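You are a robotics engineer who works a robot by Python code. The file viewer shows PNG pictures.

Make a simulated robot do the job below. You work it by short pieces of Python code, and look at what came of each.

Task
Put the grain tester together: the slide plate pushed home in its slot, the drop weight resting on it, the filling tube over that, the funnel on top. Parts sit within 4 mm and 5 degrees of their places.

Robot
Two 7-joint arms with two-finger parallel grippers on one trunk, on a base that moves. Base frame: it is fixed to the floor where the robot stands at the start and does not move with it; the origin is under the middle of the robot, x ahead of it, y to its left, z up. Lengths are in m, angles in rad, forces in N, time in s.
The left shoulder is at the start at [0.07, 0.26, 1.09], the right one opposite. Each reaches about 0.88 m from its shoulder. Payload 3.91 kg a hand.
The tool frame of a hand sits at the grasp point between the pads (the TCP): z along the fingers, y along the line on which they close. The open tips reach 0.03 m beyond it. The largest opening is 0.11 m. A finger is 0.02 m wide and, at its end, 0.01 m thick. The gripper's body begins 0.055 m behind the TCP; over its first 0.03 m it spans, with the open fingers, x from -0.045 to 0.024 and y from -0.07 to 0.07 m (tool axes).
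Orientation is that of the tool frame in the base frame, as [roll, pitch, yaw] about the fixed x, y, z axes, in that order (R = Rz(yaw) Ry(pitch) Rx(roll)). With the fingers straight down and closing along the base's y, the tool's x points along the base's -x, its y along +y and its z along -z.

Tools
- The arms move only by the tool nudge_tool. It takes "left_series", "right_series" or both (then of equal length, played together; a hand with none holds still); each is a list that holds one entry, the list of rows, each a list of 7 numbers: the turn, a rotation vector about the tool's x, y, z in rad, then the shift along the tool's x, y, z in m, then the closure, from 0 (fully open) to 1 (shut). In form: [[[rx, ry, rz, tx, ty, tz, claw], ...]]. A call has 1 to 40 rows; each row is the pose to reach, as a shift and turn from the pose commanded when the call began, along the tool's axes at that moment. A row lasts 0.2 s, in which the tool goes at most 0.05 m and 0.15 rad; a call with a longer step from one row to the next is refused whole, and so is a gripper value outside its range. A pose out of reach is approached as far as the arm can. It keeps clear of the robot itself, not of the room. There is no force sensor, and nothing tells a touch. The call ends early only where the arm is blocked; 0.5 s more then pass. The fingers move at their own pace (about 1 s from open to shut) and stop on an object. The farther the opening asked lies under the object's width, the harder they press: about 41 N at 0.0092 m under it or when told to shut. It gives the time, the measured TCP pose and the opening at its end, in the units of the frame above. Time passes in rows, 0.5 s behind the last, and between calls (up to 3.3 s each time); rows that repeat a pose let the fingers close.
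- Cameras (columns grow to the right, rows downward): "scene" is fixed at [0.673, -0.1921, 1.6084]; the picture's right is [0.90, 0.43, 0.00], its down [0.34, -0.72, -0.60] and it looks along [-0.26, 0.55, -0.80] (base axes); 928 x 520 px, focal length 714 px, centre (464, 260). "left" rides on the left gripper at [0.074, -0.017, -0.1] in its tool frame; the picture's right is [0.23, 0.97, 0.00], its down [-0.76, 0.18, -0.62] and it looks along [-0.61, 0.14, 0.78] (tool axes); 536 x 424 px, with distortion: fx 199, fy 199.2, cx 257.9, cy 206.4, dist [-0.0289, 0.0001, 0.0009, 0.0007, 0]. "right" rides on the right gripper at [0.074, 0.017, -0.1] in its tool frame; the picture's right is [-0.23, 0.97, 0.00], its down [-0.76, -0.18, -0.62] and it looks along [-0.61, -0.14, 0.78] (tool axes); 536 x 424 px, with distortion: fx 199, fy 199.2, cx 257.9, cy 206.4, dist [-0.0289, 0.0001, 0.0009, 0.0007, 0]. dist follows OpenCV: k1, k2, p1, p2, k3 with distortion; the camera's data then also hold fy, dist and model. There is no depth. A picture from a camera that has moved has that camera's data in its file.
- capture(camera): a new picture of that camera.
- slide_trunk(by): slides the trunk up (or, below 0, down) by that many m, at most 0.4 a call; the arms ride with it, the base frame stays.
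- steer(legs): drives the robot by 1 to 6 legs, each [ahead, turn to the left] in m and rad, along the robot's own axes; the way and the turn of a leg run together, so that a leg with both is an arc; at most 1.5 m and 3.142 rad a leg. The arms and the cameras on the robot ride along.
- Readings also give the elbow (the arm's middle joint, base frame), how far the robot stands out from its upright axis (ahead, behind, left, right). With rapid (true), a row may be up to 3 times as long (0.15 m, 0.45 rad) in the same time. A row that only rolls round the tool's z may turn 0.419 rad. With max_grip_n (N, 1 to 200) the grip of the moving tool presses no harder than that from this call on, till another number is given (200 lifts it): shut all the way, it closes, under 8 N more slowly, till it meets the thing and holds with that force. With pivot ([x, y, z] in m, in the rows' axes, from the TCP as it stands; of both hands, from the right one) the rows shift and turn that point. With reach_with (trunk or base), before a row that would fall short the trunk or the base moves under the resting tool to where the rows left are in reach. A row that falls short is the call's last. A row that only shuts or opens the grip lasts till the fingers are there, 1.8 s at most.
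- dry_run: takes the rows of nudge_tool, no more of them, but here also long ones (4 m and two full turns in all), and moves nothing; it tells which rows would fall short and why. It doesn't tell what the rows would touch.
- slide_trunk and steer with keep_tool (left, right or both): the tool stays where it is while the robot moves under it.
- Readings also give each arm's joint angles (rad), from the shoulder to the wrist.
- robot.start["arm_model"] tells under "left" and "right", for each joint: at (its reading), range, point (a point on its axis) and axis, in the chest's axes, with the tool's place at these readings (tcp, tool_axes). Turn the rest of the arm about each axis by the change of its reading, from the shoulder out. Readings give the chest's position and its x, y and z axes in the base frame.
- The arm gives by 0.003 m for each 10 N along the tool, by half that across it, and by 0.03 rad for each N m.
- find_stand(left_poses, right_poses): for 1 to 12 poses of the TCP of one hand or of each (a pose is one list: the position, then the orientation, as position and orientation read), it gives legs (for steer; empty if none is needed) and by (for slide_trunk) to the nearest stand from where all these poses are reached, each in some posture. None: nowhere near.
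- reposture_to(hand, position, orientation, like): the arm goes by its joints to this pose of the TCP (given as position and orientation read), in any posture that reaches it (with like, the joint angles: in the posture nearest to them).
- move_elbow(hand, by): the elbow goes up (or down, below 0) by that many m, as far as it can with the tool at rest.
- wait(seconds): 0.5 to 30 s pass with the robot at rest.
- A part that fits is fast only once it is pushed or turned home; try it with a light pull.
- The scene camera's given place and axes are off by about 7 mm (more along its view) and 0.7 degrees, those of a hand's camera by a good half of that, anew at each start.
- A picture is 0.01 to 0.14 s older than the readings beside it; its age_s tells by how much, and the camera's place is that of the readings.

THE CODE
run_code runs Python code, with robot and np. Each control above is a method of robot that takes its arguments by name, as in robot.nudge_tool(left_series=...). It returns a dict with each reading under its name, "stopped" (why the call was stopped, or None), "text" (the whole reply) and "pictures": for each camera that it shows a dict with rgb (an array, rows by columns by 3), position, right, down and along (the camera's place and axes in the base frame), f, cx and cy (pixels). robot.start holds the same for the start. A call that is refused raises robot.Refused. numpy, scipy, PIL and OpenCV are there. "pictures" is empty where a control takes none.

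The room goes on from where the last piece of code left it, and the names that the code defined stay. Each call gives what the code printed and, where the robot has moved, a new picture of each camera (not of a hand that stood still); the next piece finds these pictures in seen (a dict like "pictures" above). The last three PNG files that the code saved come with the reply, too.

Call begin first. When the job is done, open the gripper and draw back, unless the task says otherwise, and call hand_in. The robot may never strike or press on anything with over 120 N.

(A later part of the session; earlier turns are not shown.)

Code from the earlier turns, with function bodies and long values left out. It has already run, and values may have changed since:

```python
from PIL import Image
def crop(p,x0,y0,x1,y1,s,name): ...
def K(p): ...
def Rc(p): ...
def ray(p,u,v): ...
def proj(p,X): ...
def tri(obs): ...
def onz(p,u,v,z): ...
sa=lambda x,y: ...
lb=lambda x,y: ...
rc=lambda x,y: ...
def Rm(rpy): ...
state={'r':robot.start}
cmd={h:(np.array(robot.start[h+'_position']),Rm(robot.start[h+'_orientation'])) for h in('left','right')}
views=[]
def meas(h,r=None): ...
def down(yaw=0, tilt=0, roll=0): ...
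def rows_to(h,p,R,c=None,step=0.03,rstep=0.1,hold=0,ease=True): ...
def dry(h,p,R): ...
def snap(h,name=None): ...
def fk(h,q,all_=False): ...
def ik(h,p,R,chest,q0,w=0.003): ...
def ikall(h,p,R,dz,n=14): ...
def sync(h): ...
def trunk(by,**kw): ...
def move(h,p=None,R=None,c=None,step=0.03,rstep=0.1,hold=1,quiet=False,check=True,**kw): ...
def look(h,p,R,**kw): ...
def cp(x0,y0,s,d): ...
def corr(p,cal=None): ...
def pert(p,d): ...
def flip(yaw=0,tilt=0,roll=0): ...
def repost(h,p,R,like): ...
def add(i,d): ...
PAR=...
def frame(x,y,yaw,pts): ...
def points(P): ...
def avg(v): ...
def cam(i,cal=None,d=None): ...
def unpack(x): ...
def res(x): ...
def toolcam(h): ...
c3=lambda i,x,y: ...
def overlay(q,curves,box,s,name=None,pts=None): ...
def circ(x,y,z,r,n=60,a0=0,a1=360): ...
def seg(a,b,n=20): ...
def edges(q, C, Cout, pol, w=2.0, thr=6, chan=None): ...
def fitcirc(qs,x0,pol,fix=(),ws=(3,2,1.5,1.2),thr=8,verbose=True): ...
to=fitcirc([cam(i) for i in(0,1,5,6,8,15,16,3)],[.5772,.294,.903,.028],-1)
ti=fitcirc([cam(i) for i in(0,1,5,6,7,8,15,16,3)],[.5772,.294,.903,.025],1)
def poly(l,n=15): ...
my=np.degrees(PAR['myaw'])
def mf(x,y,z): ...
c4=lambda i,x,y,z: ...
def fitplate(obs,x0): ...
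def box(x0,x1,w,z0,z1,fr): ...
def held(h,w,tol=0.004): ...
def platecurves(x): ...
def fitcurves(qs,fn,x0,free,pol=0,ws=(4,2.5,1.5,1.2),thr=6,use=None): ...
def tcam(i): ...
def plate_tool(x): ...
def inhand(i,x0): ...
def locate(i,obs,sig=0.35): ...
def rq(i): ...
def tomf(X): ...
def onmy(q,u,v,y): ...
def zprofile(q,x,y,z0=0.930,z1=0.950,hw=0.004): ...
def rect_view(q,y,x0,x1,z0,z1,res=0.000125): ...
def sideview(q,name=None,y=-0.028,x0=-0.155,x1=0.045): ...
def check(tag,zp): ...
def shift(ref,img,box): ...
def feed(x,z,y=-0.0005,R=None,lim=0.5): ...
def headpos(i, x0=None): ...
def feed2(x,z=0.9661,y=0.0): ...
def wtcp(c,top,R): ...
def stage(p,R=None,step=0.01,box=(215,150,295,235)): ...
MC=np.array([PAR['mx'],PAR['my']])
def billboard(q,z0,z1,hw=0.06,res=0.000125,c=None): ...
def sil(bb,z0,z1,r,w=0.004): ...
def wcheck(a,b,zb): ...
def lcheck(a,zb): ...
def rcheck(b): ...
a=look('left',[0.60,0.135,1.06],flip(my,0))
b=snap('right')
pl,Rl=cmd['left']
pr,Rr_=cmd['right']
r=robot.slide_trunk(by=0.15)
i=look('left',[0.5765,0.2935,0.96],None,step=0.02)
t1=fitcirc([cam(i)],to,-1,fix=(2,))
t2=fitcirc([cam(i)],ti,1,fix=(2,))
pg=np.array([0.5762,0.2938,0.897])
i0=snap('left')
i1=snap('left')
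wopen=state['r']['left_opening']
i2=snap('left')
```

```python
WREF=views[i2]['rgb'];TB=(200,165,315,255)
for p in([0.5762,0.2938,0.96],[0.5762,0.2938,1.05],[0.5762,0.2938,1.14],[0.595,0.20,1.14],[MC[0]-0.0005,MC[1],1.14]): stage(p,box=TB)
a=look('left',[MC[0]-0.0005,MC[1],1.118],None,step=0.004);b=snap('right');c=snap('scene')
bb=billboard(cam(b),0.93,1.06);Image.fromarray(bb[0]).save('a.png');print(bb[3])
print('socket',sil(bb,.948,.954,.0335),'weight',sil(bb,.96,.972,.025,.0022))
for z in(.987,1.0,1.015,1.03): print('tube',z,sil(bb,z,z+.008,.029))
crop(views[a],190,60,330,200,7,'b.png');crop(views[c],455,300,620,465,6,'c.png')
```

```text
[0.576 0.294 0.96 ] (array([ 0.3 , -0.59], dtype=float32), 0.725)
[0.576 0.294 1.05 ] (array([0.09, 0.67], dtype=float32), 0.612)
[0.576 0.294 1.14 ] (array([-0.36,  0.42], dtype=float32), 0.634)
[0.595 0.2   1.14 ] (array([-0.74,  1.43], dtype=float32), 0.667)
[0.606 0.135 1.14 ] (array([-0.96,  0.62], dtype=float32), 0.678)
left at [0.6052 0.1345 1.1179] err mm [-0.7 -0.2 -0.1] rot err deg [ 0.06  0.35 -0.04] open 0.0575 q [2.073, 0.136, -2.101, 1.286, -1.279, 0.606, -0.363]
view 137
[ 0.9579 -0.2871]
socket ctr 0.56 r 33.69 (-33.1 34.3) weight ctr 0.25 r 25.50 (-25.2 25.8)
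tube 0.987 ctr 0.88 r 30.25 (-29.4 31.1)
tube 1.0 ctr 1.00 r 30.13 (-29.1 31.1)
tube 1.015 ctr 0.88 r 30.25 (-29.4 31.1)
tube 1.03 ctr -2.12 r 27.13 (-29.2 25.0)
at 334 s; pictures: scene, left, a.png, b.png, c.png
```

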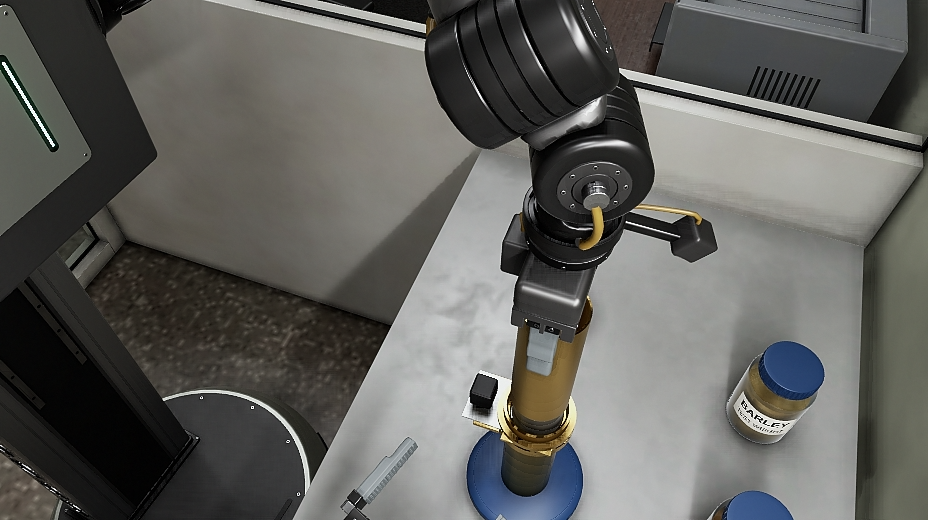

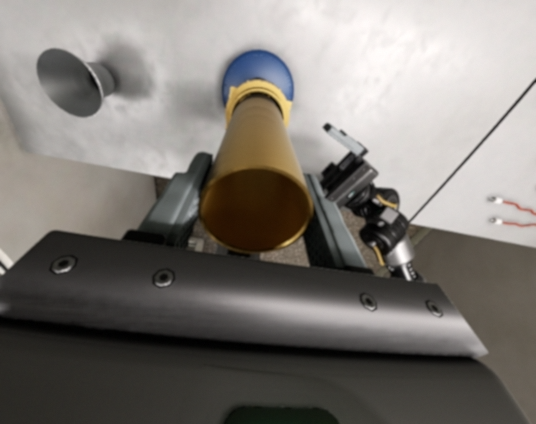

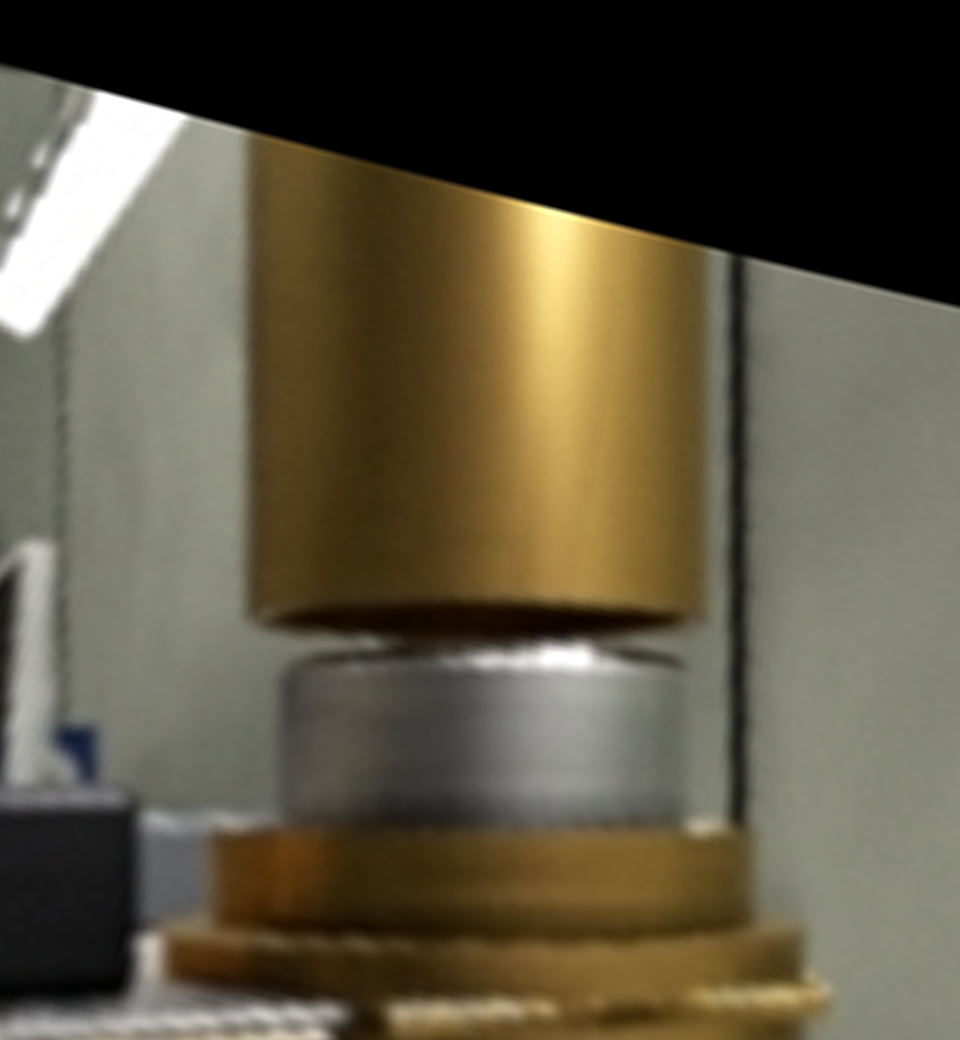

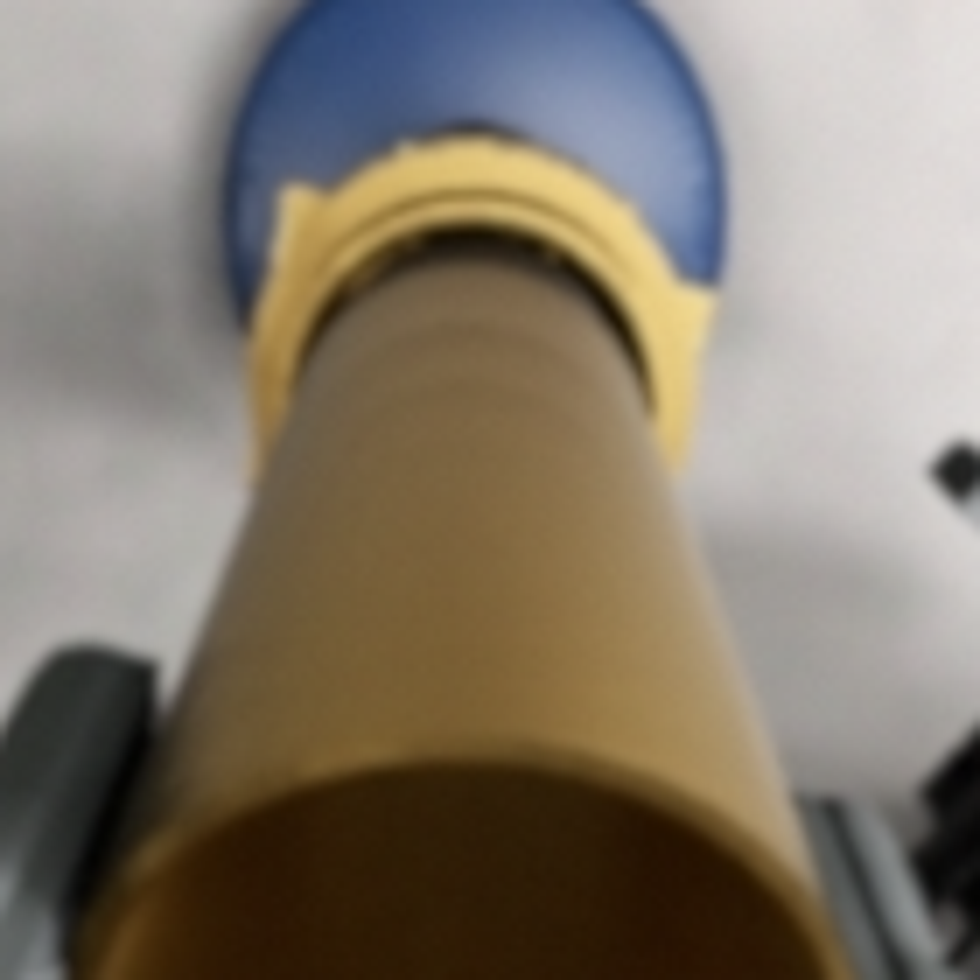

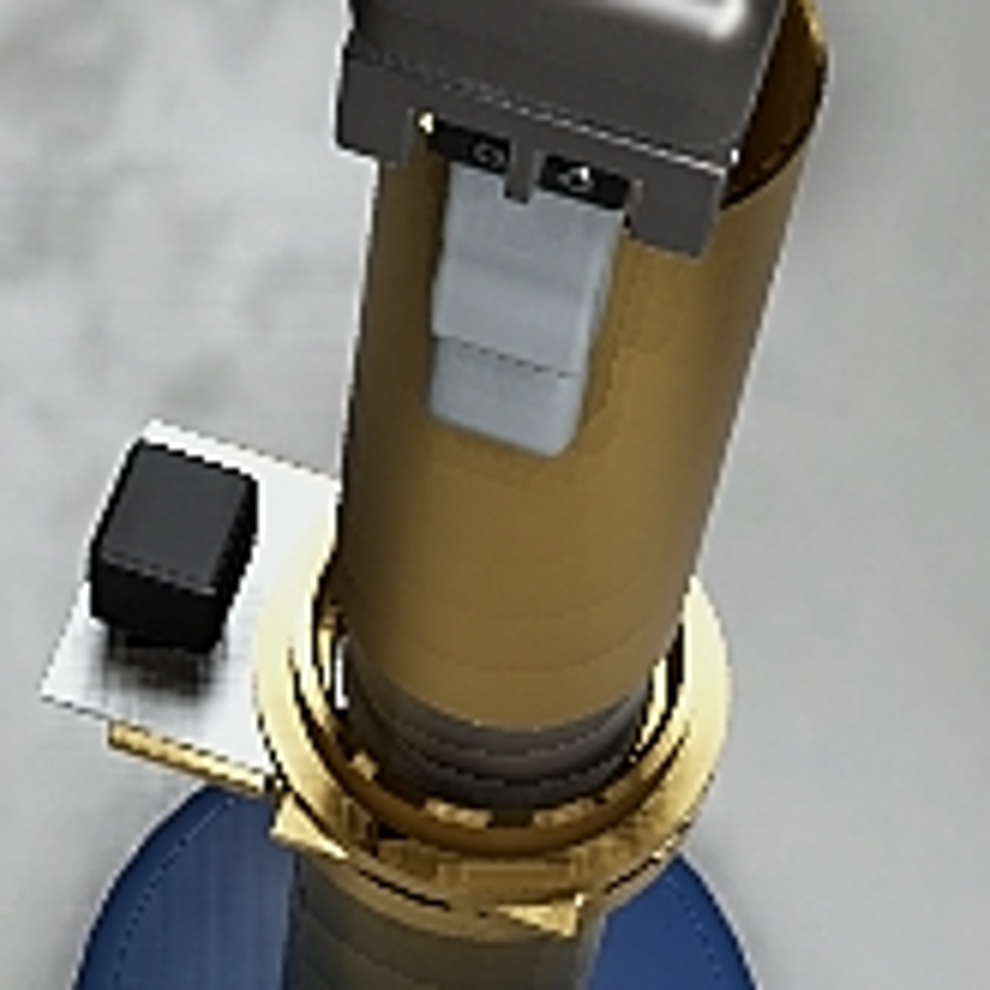

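```python
def sil2(bb,z0,z1,r,w=0.002):
    # edges of a brass part against a grey ground, by colour
    im,ss,zs,e=bb;pr=im[(zs>z0)&(zs<z1)].astype(float).mean(0);sat=(pr[:,0]-pr[:,2])/(pr.mean(1)+10)
    return sil(bb,z0,z1,r,w)
def tcheck(a,b,c,zb):
    bb=billboard(cam(b),0.93,1.06);Image.fromarray(bb[0]).save('a.png')
    print('socket',sil(bb,.948,.954,.0335,.002),'| tube',sil(bb,zb+.004,zb+.014,.0288,.0015))
    q=cam(a)
    so=fitcirc([(q,-55,65)],[*MC,.9566,.0303],1,fix=(2,3),ws=(2,1.5,1.2),verbose=False)
    tb=fitcirc([(q,-50,60)],[*MC,zb,.0288],-1,fix=(2,3),ws=(2,1.5,1.2))
    print('left cam diff mm',(tomf(tb[:3])-tomf(so[:3]))[0,:2]*1000)
    overlay(q,[circ(*so),circ(*tb)],(210,65,310,145),10,'b.png')
    q=cam(c)
    tb=fitcirc([(q,215,345)],[*MC,zb,.0288],0,fix=(2,3),ws=(2,1.5,1.2));print('scene',tomf(tb[:3])*1000)
    overlay(q,[circ(*MC,.9566,.0335),circ(*tb)],(485,370,590,460),9,'c.png')
tcheck(a,b,c,0.9825)
```

```text
socket ctr 0.56 r 33.69 (-33.1 34.3) | tube ctr 0.50 r 29.75 (-29.2 30.3)
[0.6067 0.1355 0.9825 0.0288] [(86, 0.2)]
left cam diff mm [-0.361   0.1333]
[0.6048 0.1351 0.9825 0.0288] [(76, 0.17)]
scene [[ -1.5536   0.6245 982.5   ]]
at 334 s; pictures: a.png, b.png, c.png
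```

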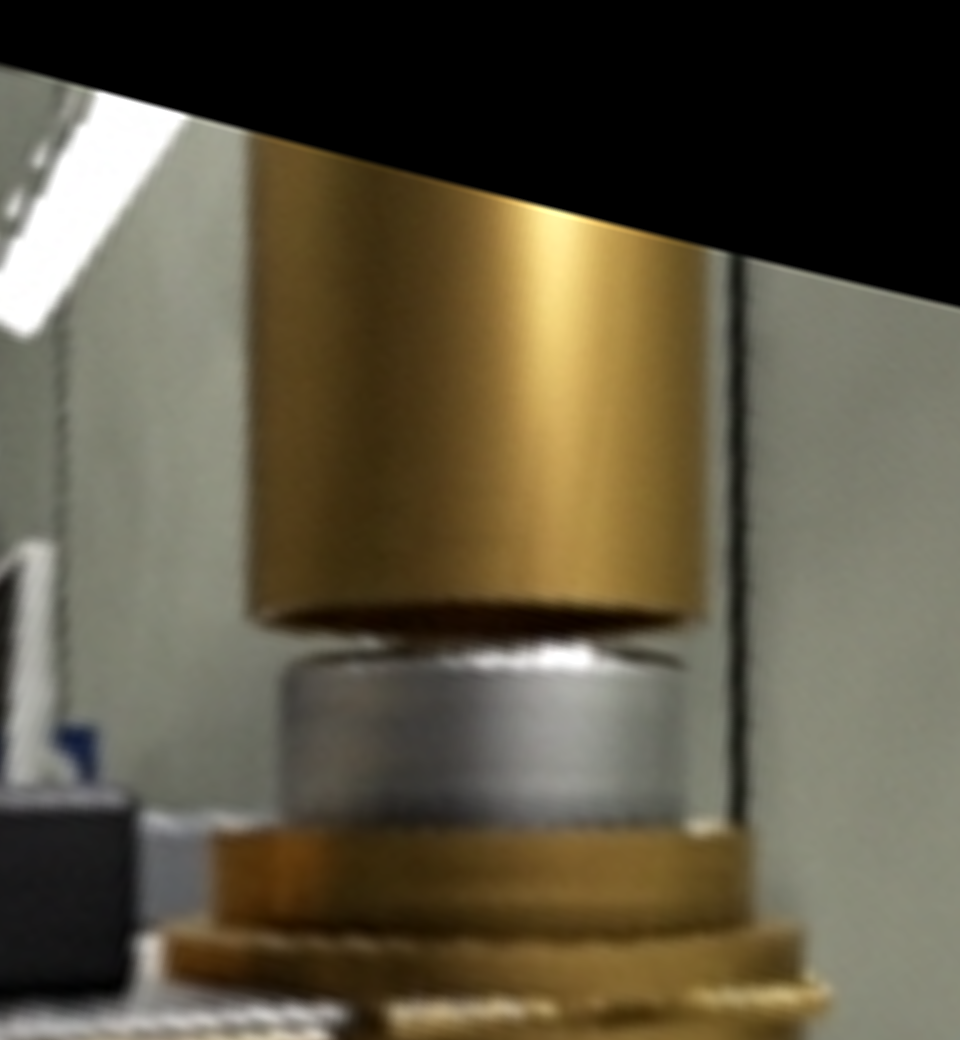

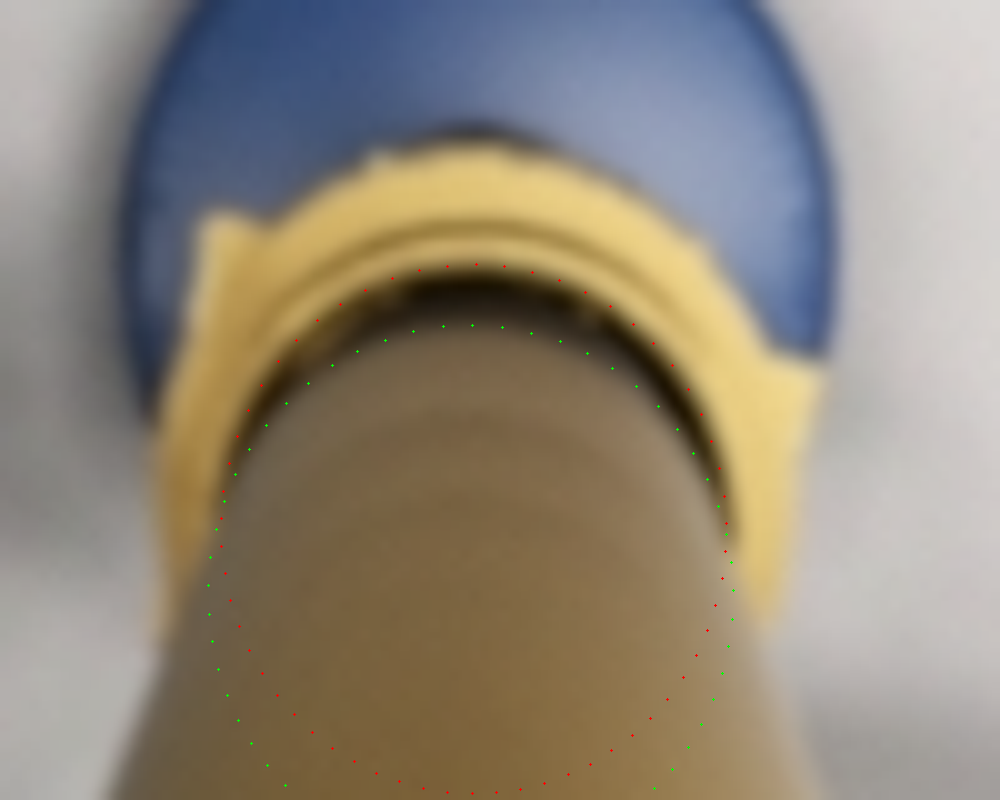

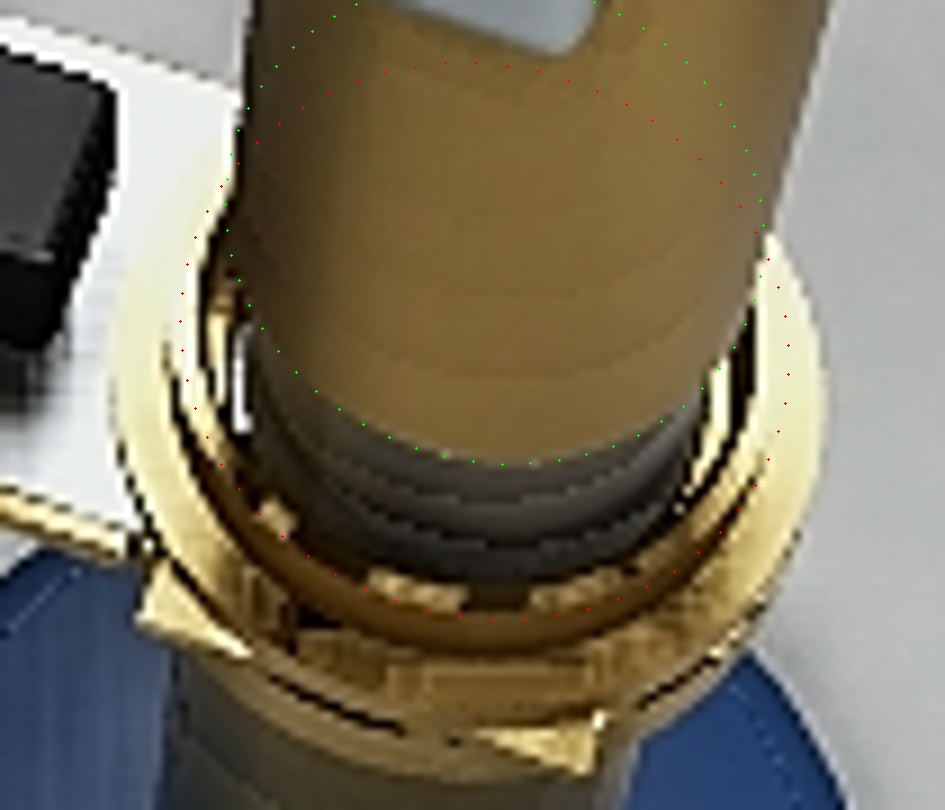

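```python
p1=cmd['left'][0]+frame(0,0,PAR['myaw'],[0.0007,-0.0001,0])[0];zb=0.9825
move('left',p1,step=0.001,hold=1)
for dz in(0.004,0.003,0.005,0.010):
    move('left',cmd['left'][0]-[0,0,dz],step=0.0012,hold=2);zb-=dz;held('left',wopen,.002)
    if meas('left')[0][2]-cmd['left'][0][2]>0.0025: print('held up');break
a,b,c=snap('left'),snap('right'),snap('scene');print(zb)
tcheck(a,b,c,zb)
```

```text
left at [0.6051 0.1345 1.1181] err mm [-1.5 -0.1  0.1] rot err deg [ 0.06  0.35 -0.04] open 0.0575 q [2.075, 0.134, -2.101, 1.286, -1.279, 0.606, -0.363]
left at [0.6033 0.1334 1.1131] err mm [-3.3 -1.2 -0.9] rot err deg [ 0.06  0.35 -0.04] open 0.0575 q [2.068, 0.138, -2.098, 1.295, -1.276, 0.595, -0.356]
left at [0.6048 0.1348 1.1114] err mm [-1.8  0.2  0.4] rot err deg [ 0.06  0.35 -0.04] open 0.0575 q [2.061, 0.138, -2.1, 1.293, -1.272, 0.592, -0.356]
left at [0.607  0.1349 1.1072] err mm [0.4 0.3 1.2] rot err deg [ 0.06  0.35 -0.04] open 0.0575 q [2.054, 0.14, -2.1, 1.295, -1.269, 0.585, -0.353]
left at [0.6055 0.1349 1.0973] err mm [-1.1  0.3  1.3] rot err deg [ 0.06  0.35 -0.04] open 0.0575 q [2.042, 0.14, -2.11, 1.306, -1.244, 0.572, -0.337]
0.9605
socket ctr 0.69 r 33.69 (-33.0 34.4) | tube ctr 0.44 r 28.69 (-28.2 29.1)
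[0.6059 0.1343 0.9605 0.0288] [(90, 0.01)]
left cam diff mm [-0.4045 -0.0341]
[0.6055 0.1349 0.9605 0.0288] [(81, 0.12)]
scene [[ -0.9312   0.3472 960.5   ]]
at 343 s; pictures: scene, left, a.png, b.png, c.png
```

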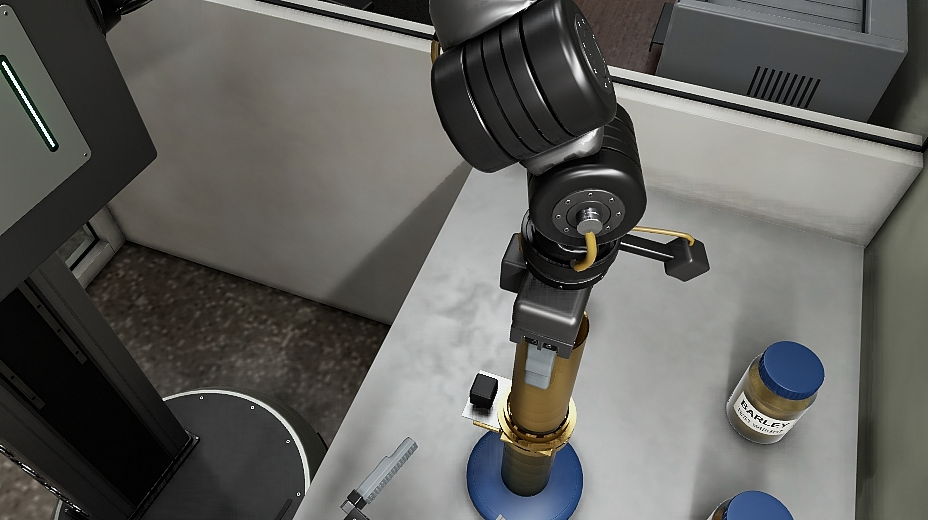

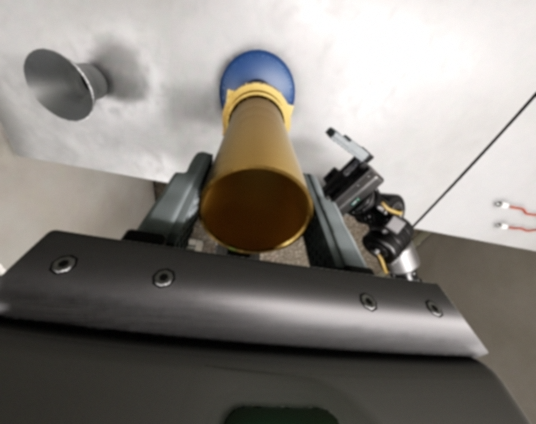

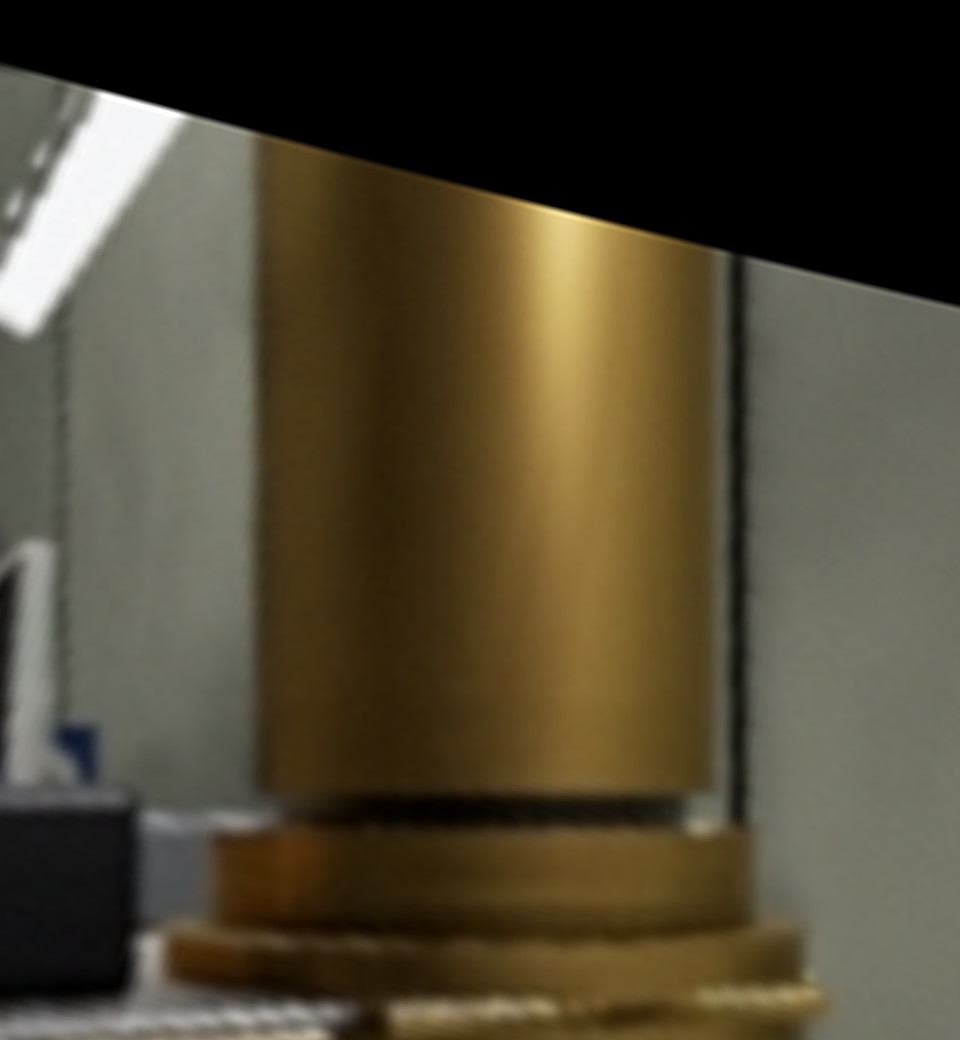

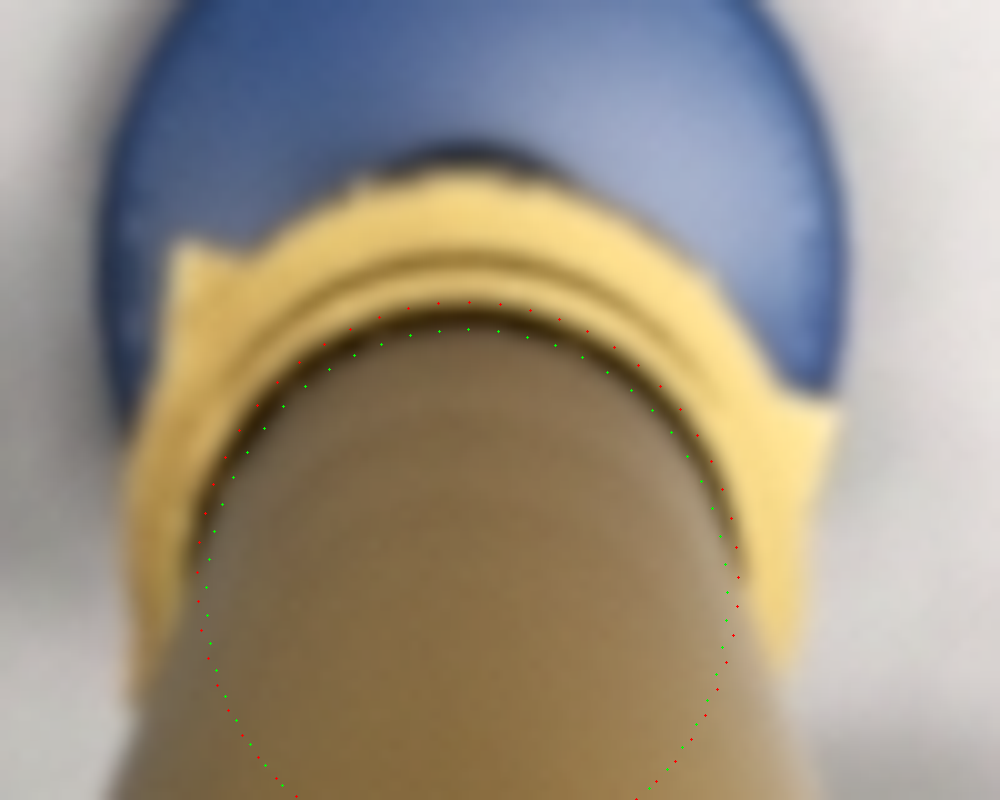

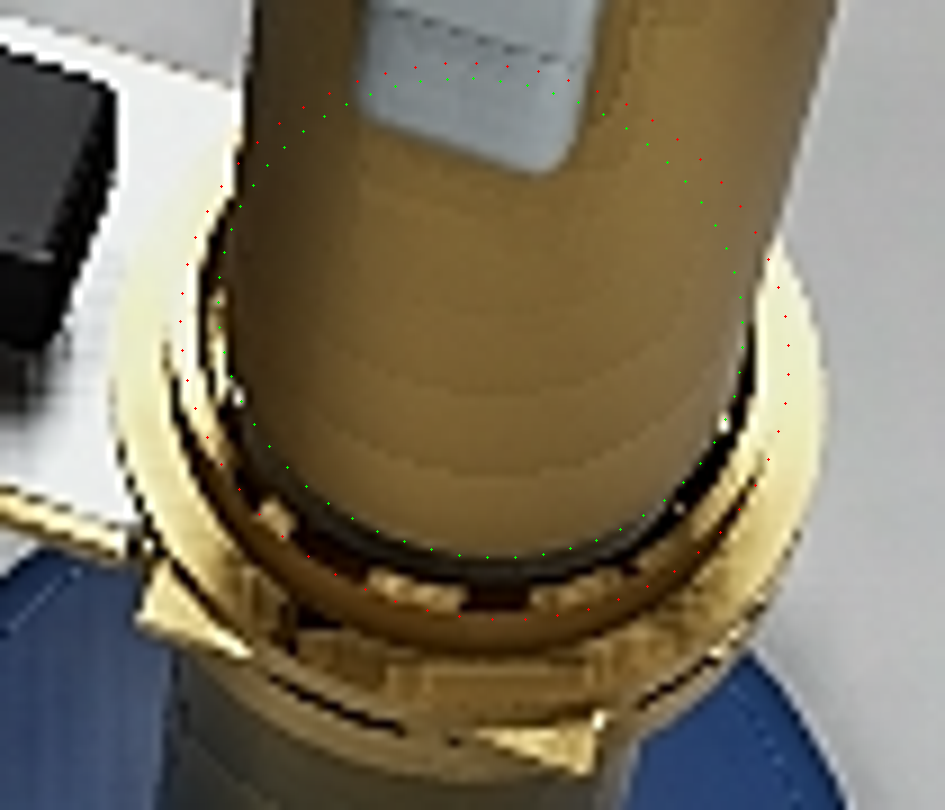

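```python
S0=views[c]['rgb'];L0=views[a]['rgb']
for dz in(0.004,0.004,0.004,0.003,0.0015,0.0012):
    move('left',cmd['left'][0]-[0,0,dz],step=0.0012,hold=2);zb-=dz;held('left',wopen,.002)
    a=snap('left');print('   aimed bottom',round(zb,4),'rim in hand',shift(L0,views[a]['rgb'],(205,215,310,252)))
    if meas('left')[0][2]-cmd['left'][0][2]>0.0028: print('held up');break
b=snap('right');bb=billboard(cam(b),0.93,1.06);Image.fromarray(bb[0]).save('a.png')
```

```text
left at [0.6052 0.1346 1.0915] err mm [-1.4 -0.  -0.5] rot err deg [ 0.06  0.35 -0.04] open 0.0575 q [2.035, 0.145, -2.108, 1.314, -1.241, 0.562, -0.332]
   aimed bottom 0.9565 rim in hand (array([-0.02,  0.01], dtype=float32), 0.997)
left at [0.604  0.1341 1.0879] err mm [-2.6 -0.5 -0.1] rot err deg [ 0.06  0.35 -0.04] open 0.0575 q [2.028, 0.145, -2.107, 1.316, -1.237, 0.555, -0.328]
   aimed bottom 0.9525 rim in hand (array([-0.03,  0.05], dtype=float32), 0.997)
left at [0.6059 0.1342 1.0841] err mm [-0.7 -0.4  0.1] rot err deg [ 0.06  0.35 -0.04] open 0.0575 q [2.019, 0.147, -2.108, 1.316, -1.232, 0.548, -0.326]
   aimed bottom 0.9485 rim in hand (array([-0.05,  0.06], dtype=float32), 0.995)
left at [0.6049 0.134  1.081 ] err mm [-1.7 -0.6 -0. ] rot err deg [ 0.06  0.35 -0.04] open 0.0575 q [2.016, 0.145, -2.107, 1.318, -1.23, 0.543, -0.323]
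   aimed bottom 0.9455 rim in hand (array([-0.09,  0.08], dtype=float32), 0.995)
left at [0.6059 0.1332 1.0804] err mm [-0.7 -1.4  0.9] rot err deg [ 0.06  0.35 -0.04] open 0.0575 q [2.014, 0.145, -2.107, 1.319, -1.229, 0.539, -0.321]
   aimed bottom 0.944 rim in hand (array([-0.11,  0.12], dtype=float32), 0.994)
left at [0.6056 0.1334 1.0803] err mm [-1.  -1.2  2. ] rot err deg [-0.06  0.22 -0.04] open 0.0575 q [2.012, 0.147, -2.107, 1.319, -1.229, 0.538, -0.321]
   aimed bottom 0.9428 rim in hand (array([-0.02,  0.05], dtype=float32), 0.993)
at 352 s; pictures: scene, left, a.png
```

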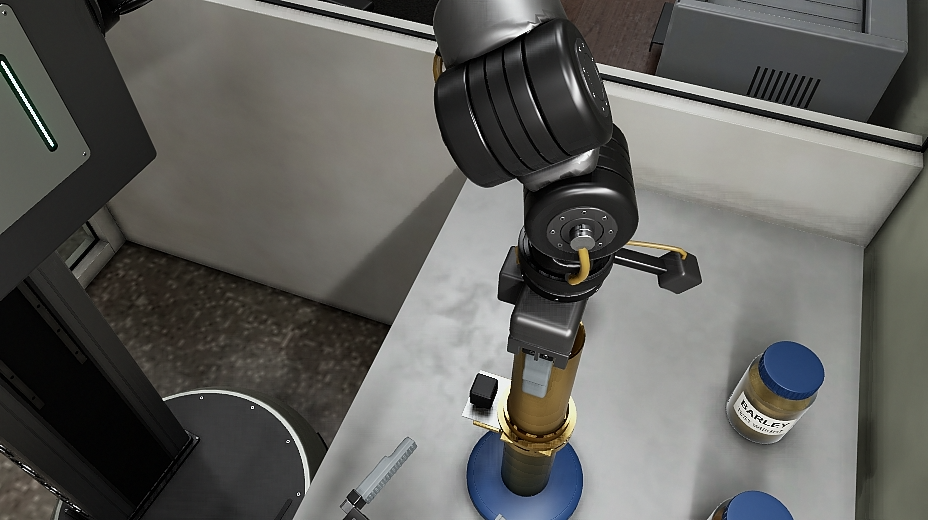

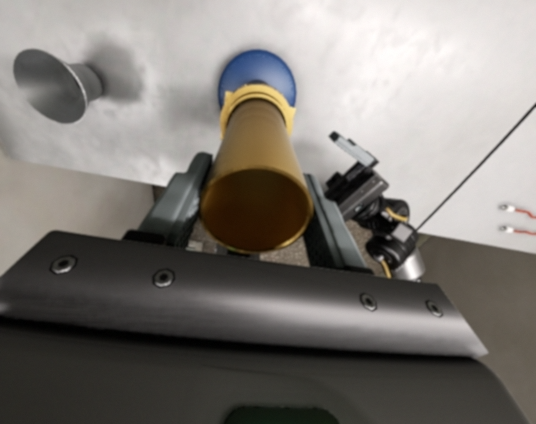

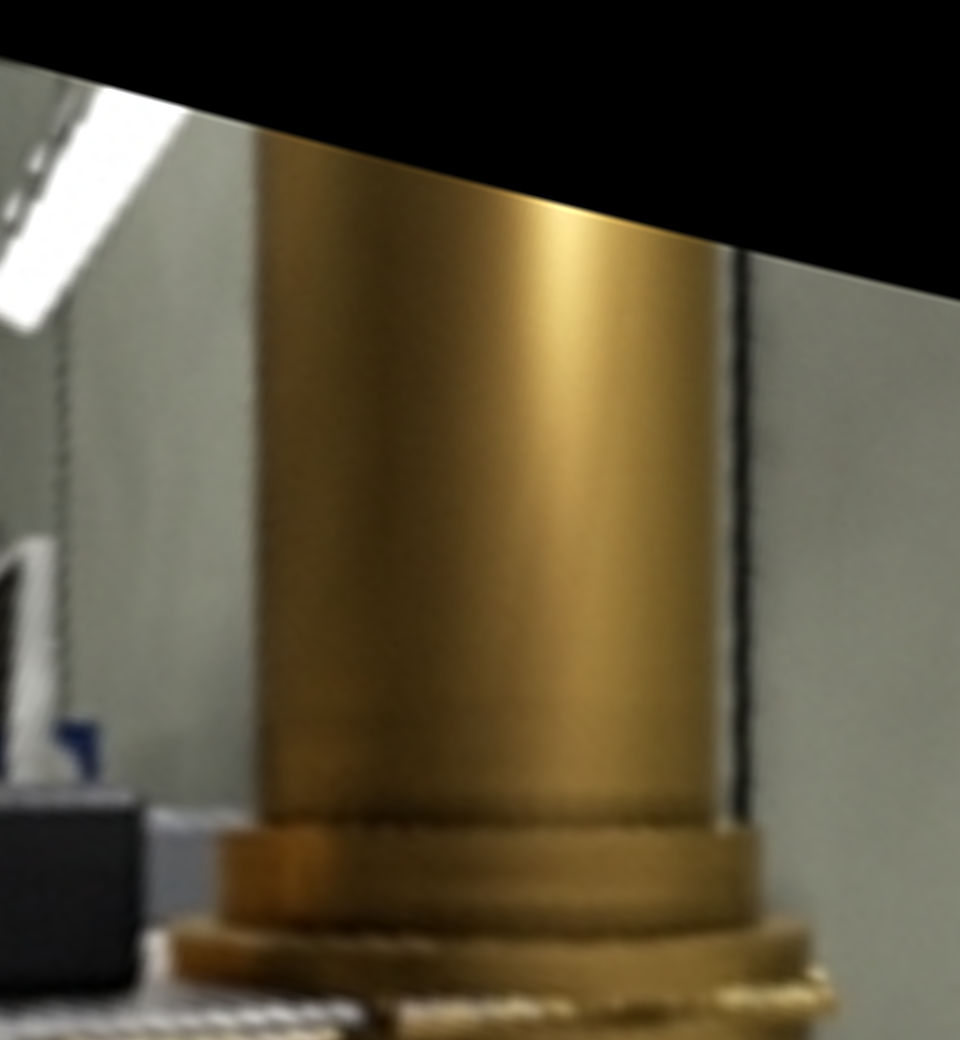

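```python
move('left',cmd['left'][0]+[0,0,0.001],step=0.001,hold=1)
move('left',c=0.15,hold=5)
a=look('left',cmd['left'][0]+[0,0,0.075],None,step=0.008)
b=look('right',[0.55,0.015,1.04],flip(75,100),step=0.02);c=snap('scene')
tt=fitcirc([cam(a)],[*MC,1.0945,.029],-1,fix=(2,),ws=(2,1.5,1.2));print(tomf(tt[:3]))
tt2=fitcirc([cam(a)],[*MC,1.0945,.0265],1,fix=(2,),ws=(2,1.5,1.2));print(tomf(tt2[:3]))
bb=billboard(cam(b),1.04,1.14);Image.fromarray(bb[0]).save('a.png');print(sil(bb,1.075,1.09,.0288,.0018))
overlay(cam(a),[circ(*tt),circ(*tt2)],(180,50,340,220),6,'b.png');
```

```text
left at [0.6058 0.1334 1.0804] err mm [-0.8 -1.2  1.1] rot err deg [-0.07  0.34 -0.04] open 0.0575 q [2.012, 0.147, -2.107, 1.319, -1.229, 0.539, -0.323]
left at [0.6054 0.1344 1.0799] err mm [-1.2 -0.2  0.6] rot err deg [-0.07  0.34 -0.04] open 0.0937 q [2.012, 0.148, -2.107, 1.321, -1.229, 0.539, -0.323]
left at [0.6054 0.1348 1.1551] err mm [-1.2  0.2  0.8] rot err deg [-0.07  0.34 -0.04] open 0.0937 q [2.171, 0.096, -2.197, 1.258, -1.236, 0.738, -0.375]
view 150
right at [0.5503 0.0154 1.0416] err mm [0.3 0.4 1.6] rot err deg [ 0.22 -0.13  0.66] open 0.1101 q [0.916, 0.546, -1.358, 1.712, 0.105, 0.293, -2.112]
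view 151
[0.6063 0.1338 1.0945 0.0291] [(26, 0.1)]
[[-0.0002 -0.0008  1.0945]]
[0.6071 0.134  1.0945 0.0262] [(77, 0.13)]
[[ 0.0006 -0.0007  1.0945]]
ctr 0.69 r 29.81 (-29.1 30.5)
at 361 s; pictures: scene, right, left, a.png, b.png
```

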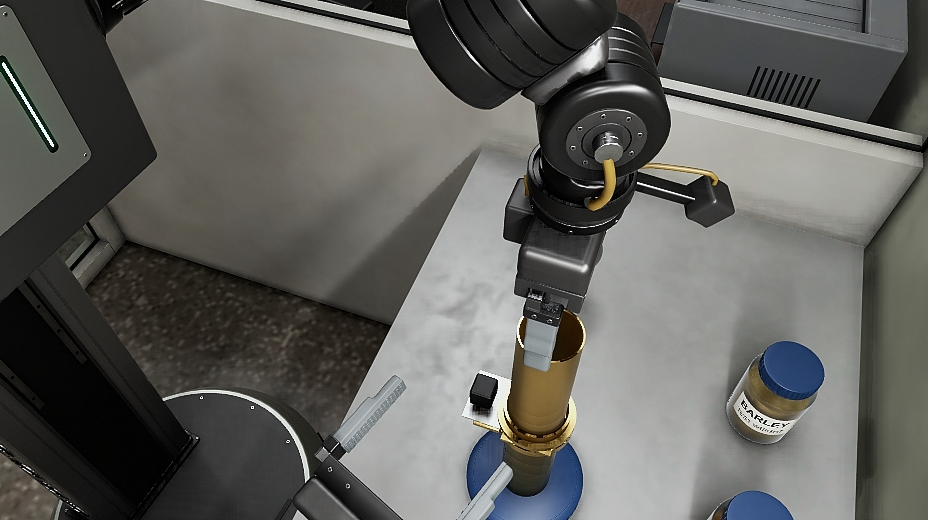

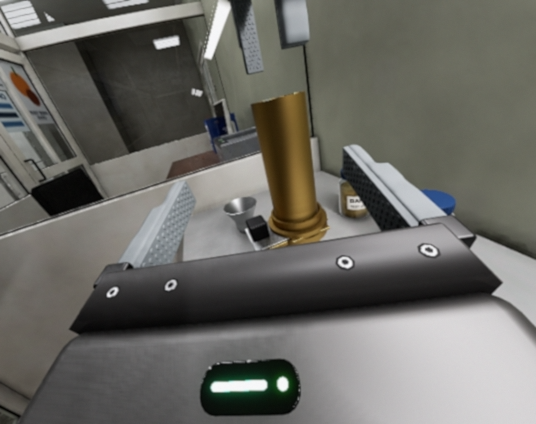

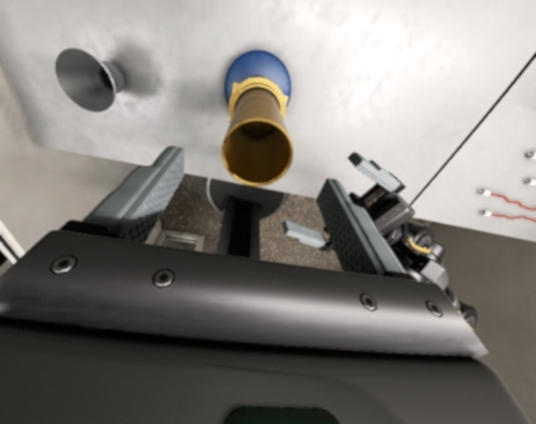

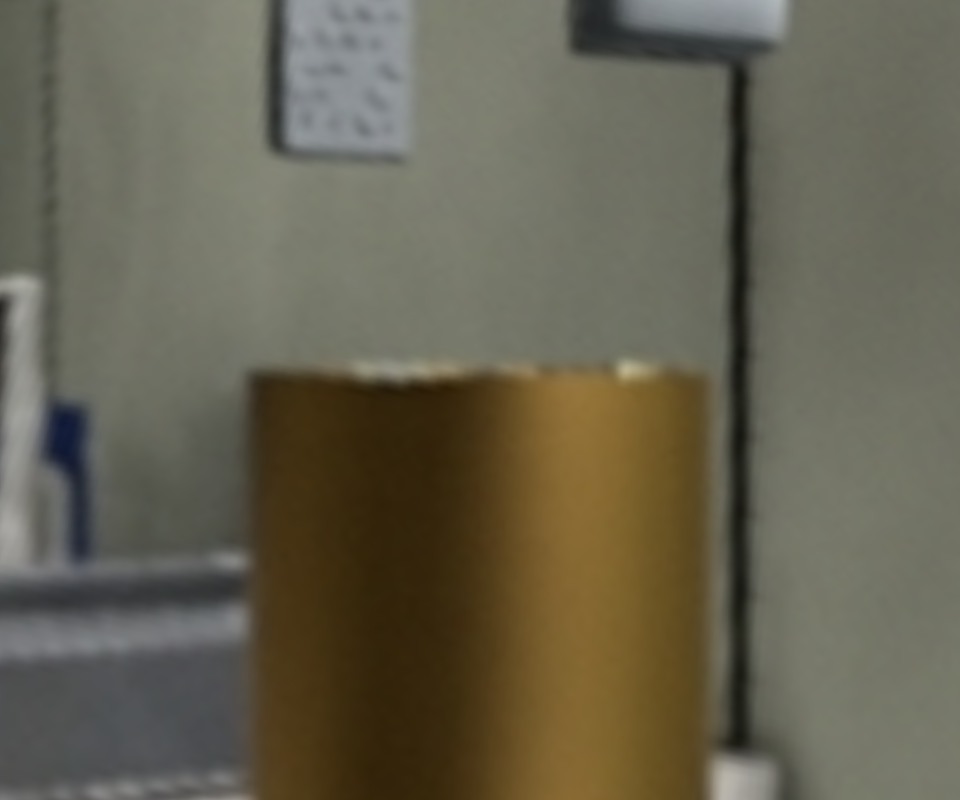

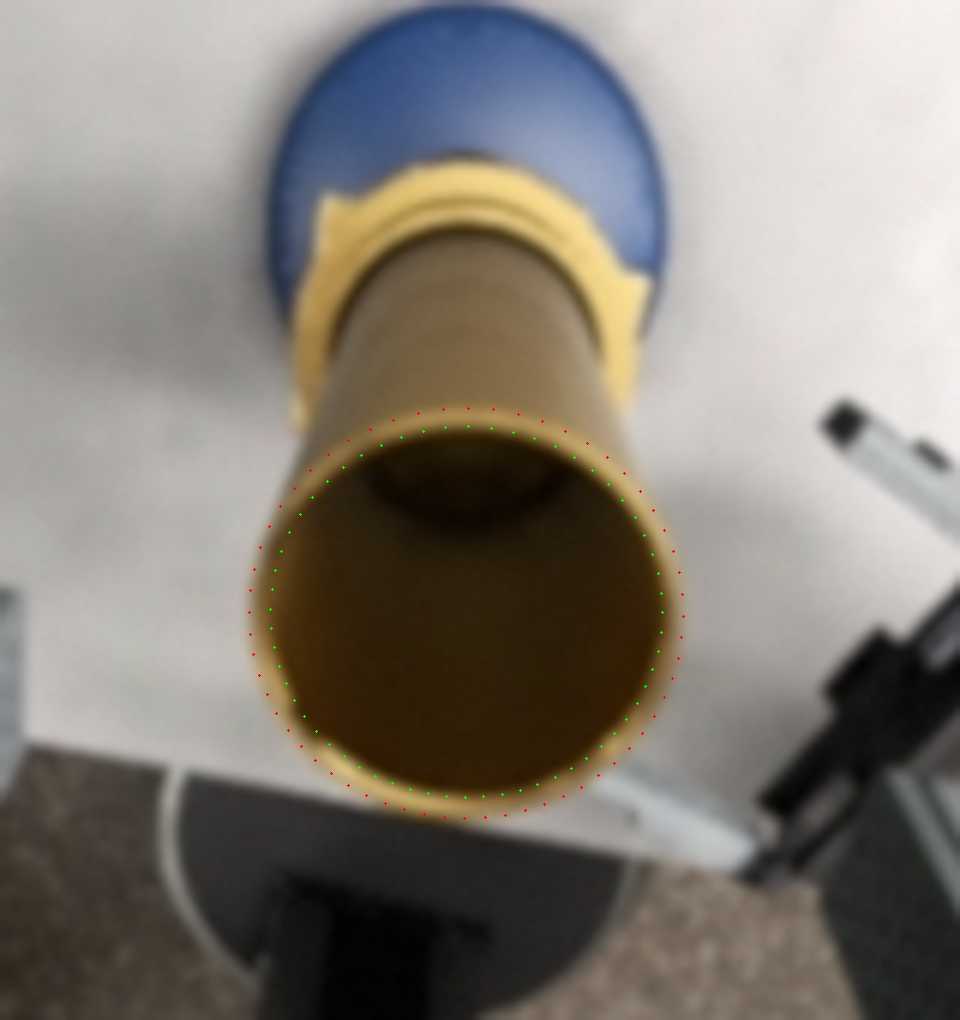

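```python
TT=np.array([0.6067,0.1340,1.094])
move('left',[0.56,0.33,1.15],flip(my,0),c=0.0)
move('left',[0.535,0.43,0.95])
i=look('left',[0.535,0.43,0.89],None,step=0.015)
f3=fitcirc([cam(i)],[.535,.43,.8462,.049],0,fix=(2,))
f4=fitcirc([cam(i)],[.535,.43,.8462,.0485],1,fix=(2,))
overlay(cam(i),[circ(*f3),circ(*f4)],(150,60,360,250),5,'a.png');
```

```text
left at [0.5591 0.3294 1.1503] err mm [-0.9 -0.6  0.3] rot err deg [-0.07  0.34 -0.04] open 0.1094 q [2.292, 0.541, -2.311, 1.578, -1.253, 0.602, -0.565]
left at [0.5347 0.4303 0.9482] err mm [-0.3  0.3 -1.8] rot err deg [-0.07  0.34 -0.04] open 0.1094 q [1.864, 0.84, -2.21, 1.592, -1.154, 0.188, -0.74]
left at [0.5322 0.428  0.8908] err mm [-2.8 -2.   0.8] rot err deg [-0.07  0.34 -0.04] open 0.1094 q [1.728, 0.826, -2.182, 1.536, -1.08, 0.124, -0.761]
view 153
[0.5346 0.4295 0.8462 0.0491] [(89, 0.3)]
[0.5346 0.4295 0.8462 0.0491] [(89, 0.3)]
at 369 s; pictures: scene, left, a.png
```

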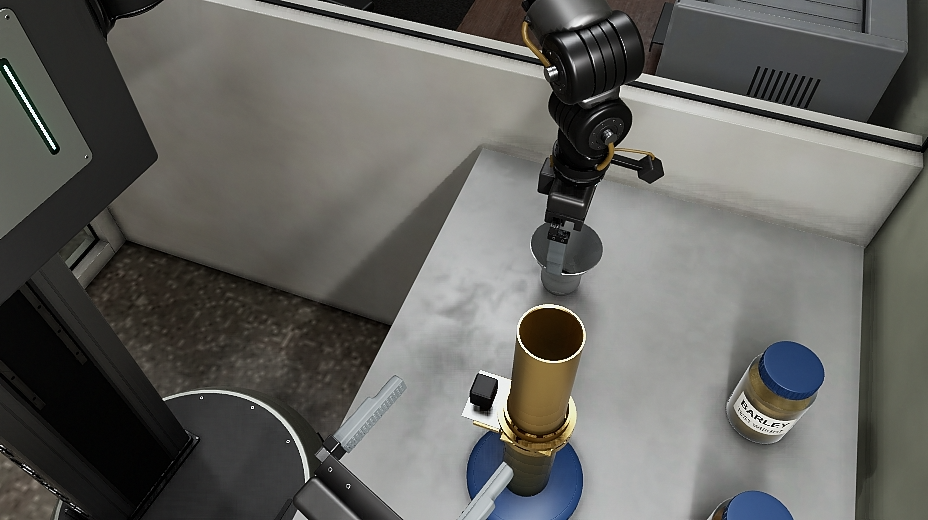

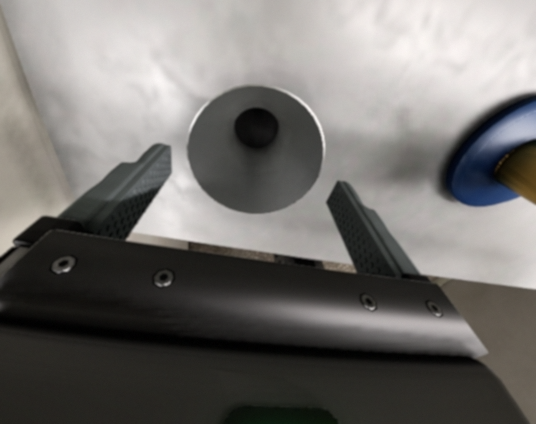

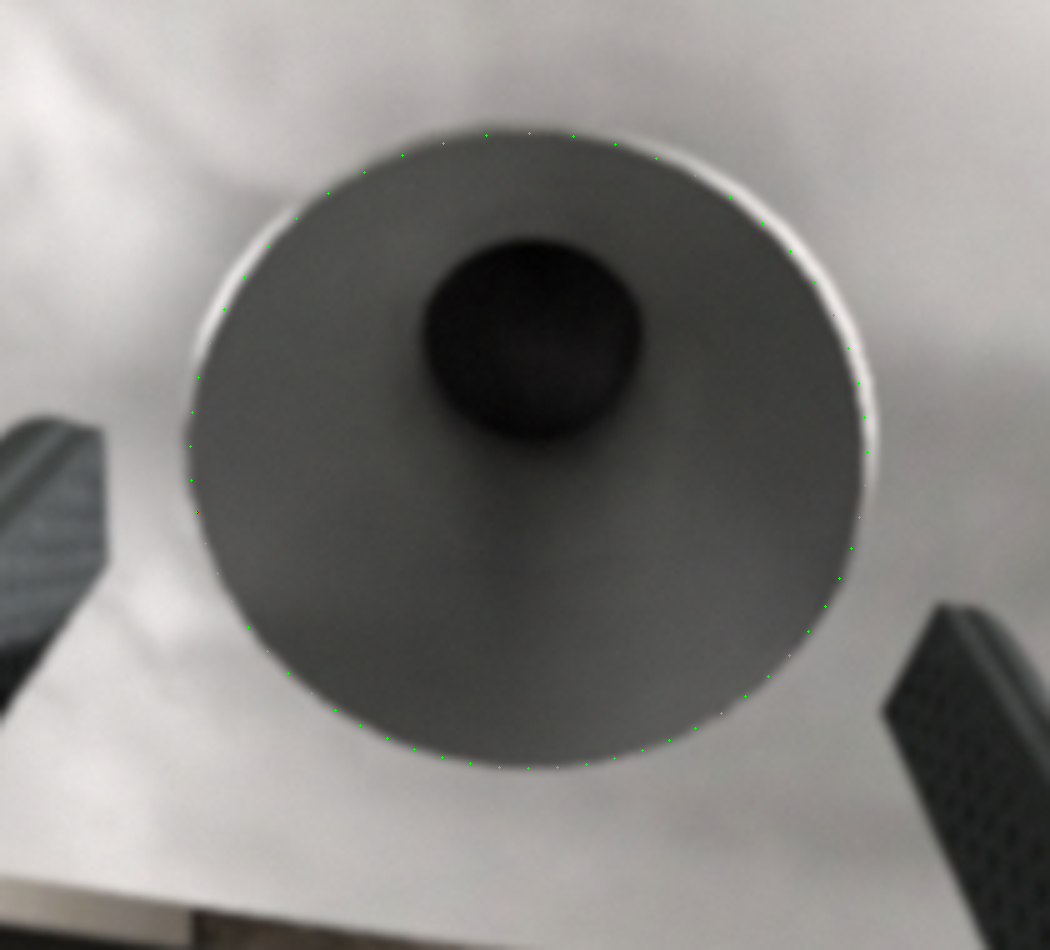

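```python
pg=np.array([0.5364,0.4303,0.847])
move('left',pg,step=0.007,hold=2);i0=snap('left')
move('left',c=1.0,hold=8,max_grip_n=30);i1=snap('left');wopen=state['r']['left_opening'];gz=meas('left')[0][2]
move('left',pg+[0,0,0.012],step=0.002,hold=6);i2=snap('left');held('left',wopen,.002)
Image.fromarray(np.hstack([overlay(views[i],[],(130,70,400,280),2) for i in(i0,i1,i2)])).save('a.png')
fh=fitcirc([tcam(i2)],[0,0,0.001,.049],0,fix=(3,))
```

```text
left at [0.535  0.4289 0.8477] err mm [-1.4 -1.4  0.7] rot err deg [-0.07  0.34 -0.04] open 0.1094 q [1.627, 0.801, -2.183, 1.466, -1.007, 0.096, -0.787]
left at [0.5353 0.429  0.8475] err mm [-1.1 -1.3  0.5] rot err deg [-0.07  0.34 -0.04] open 0.0993 q [1.625, 0.799, -2.183, 1.464, -1.007, 0.098, -0.789]
left at [0.535  0.4286 0.8585] err mm [-1.4 -1.7 -0.5] rot err deg [-0.05  0.23 -0.04] open 0.0993 q [1.651, 0.806, -2.176, 1.482, -1.031, 0.105, -0.782]
[0.0001 0.0001 0.0003 0.049 ] [(87, 0.19)]
at 378 s; pictures: scene, left, a.png
```

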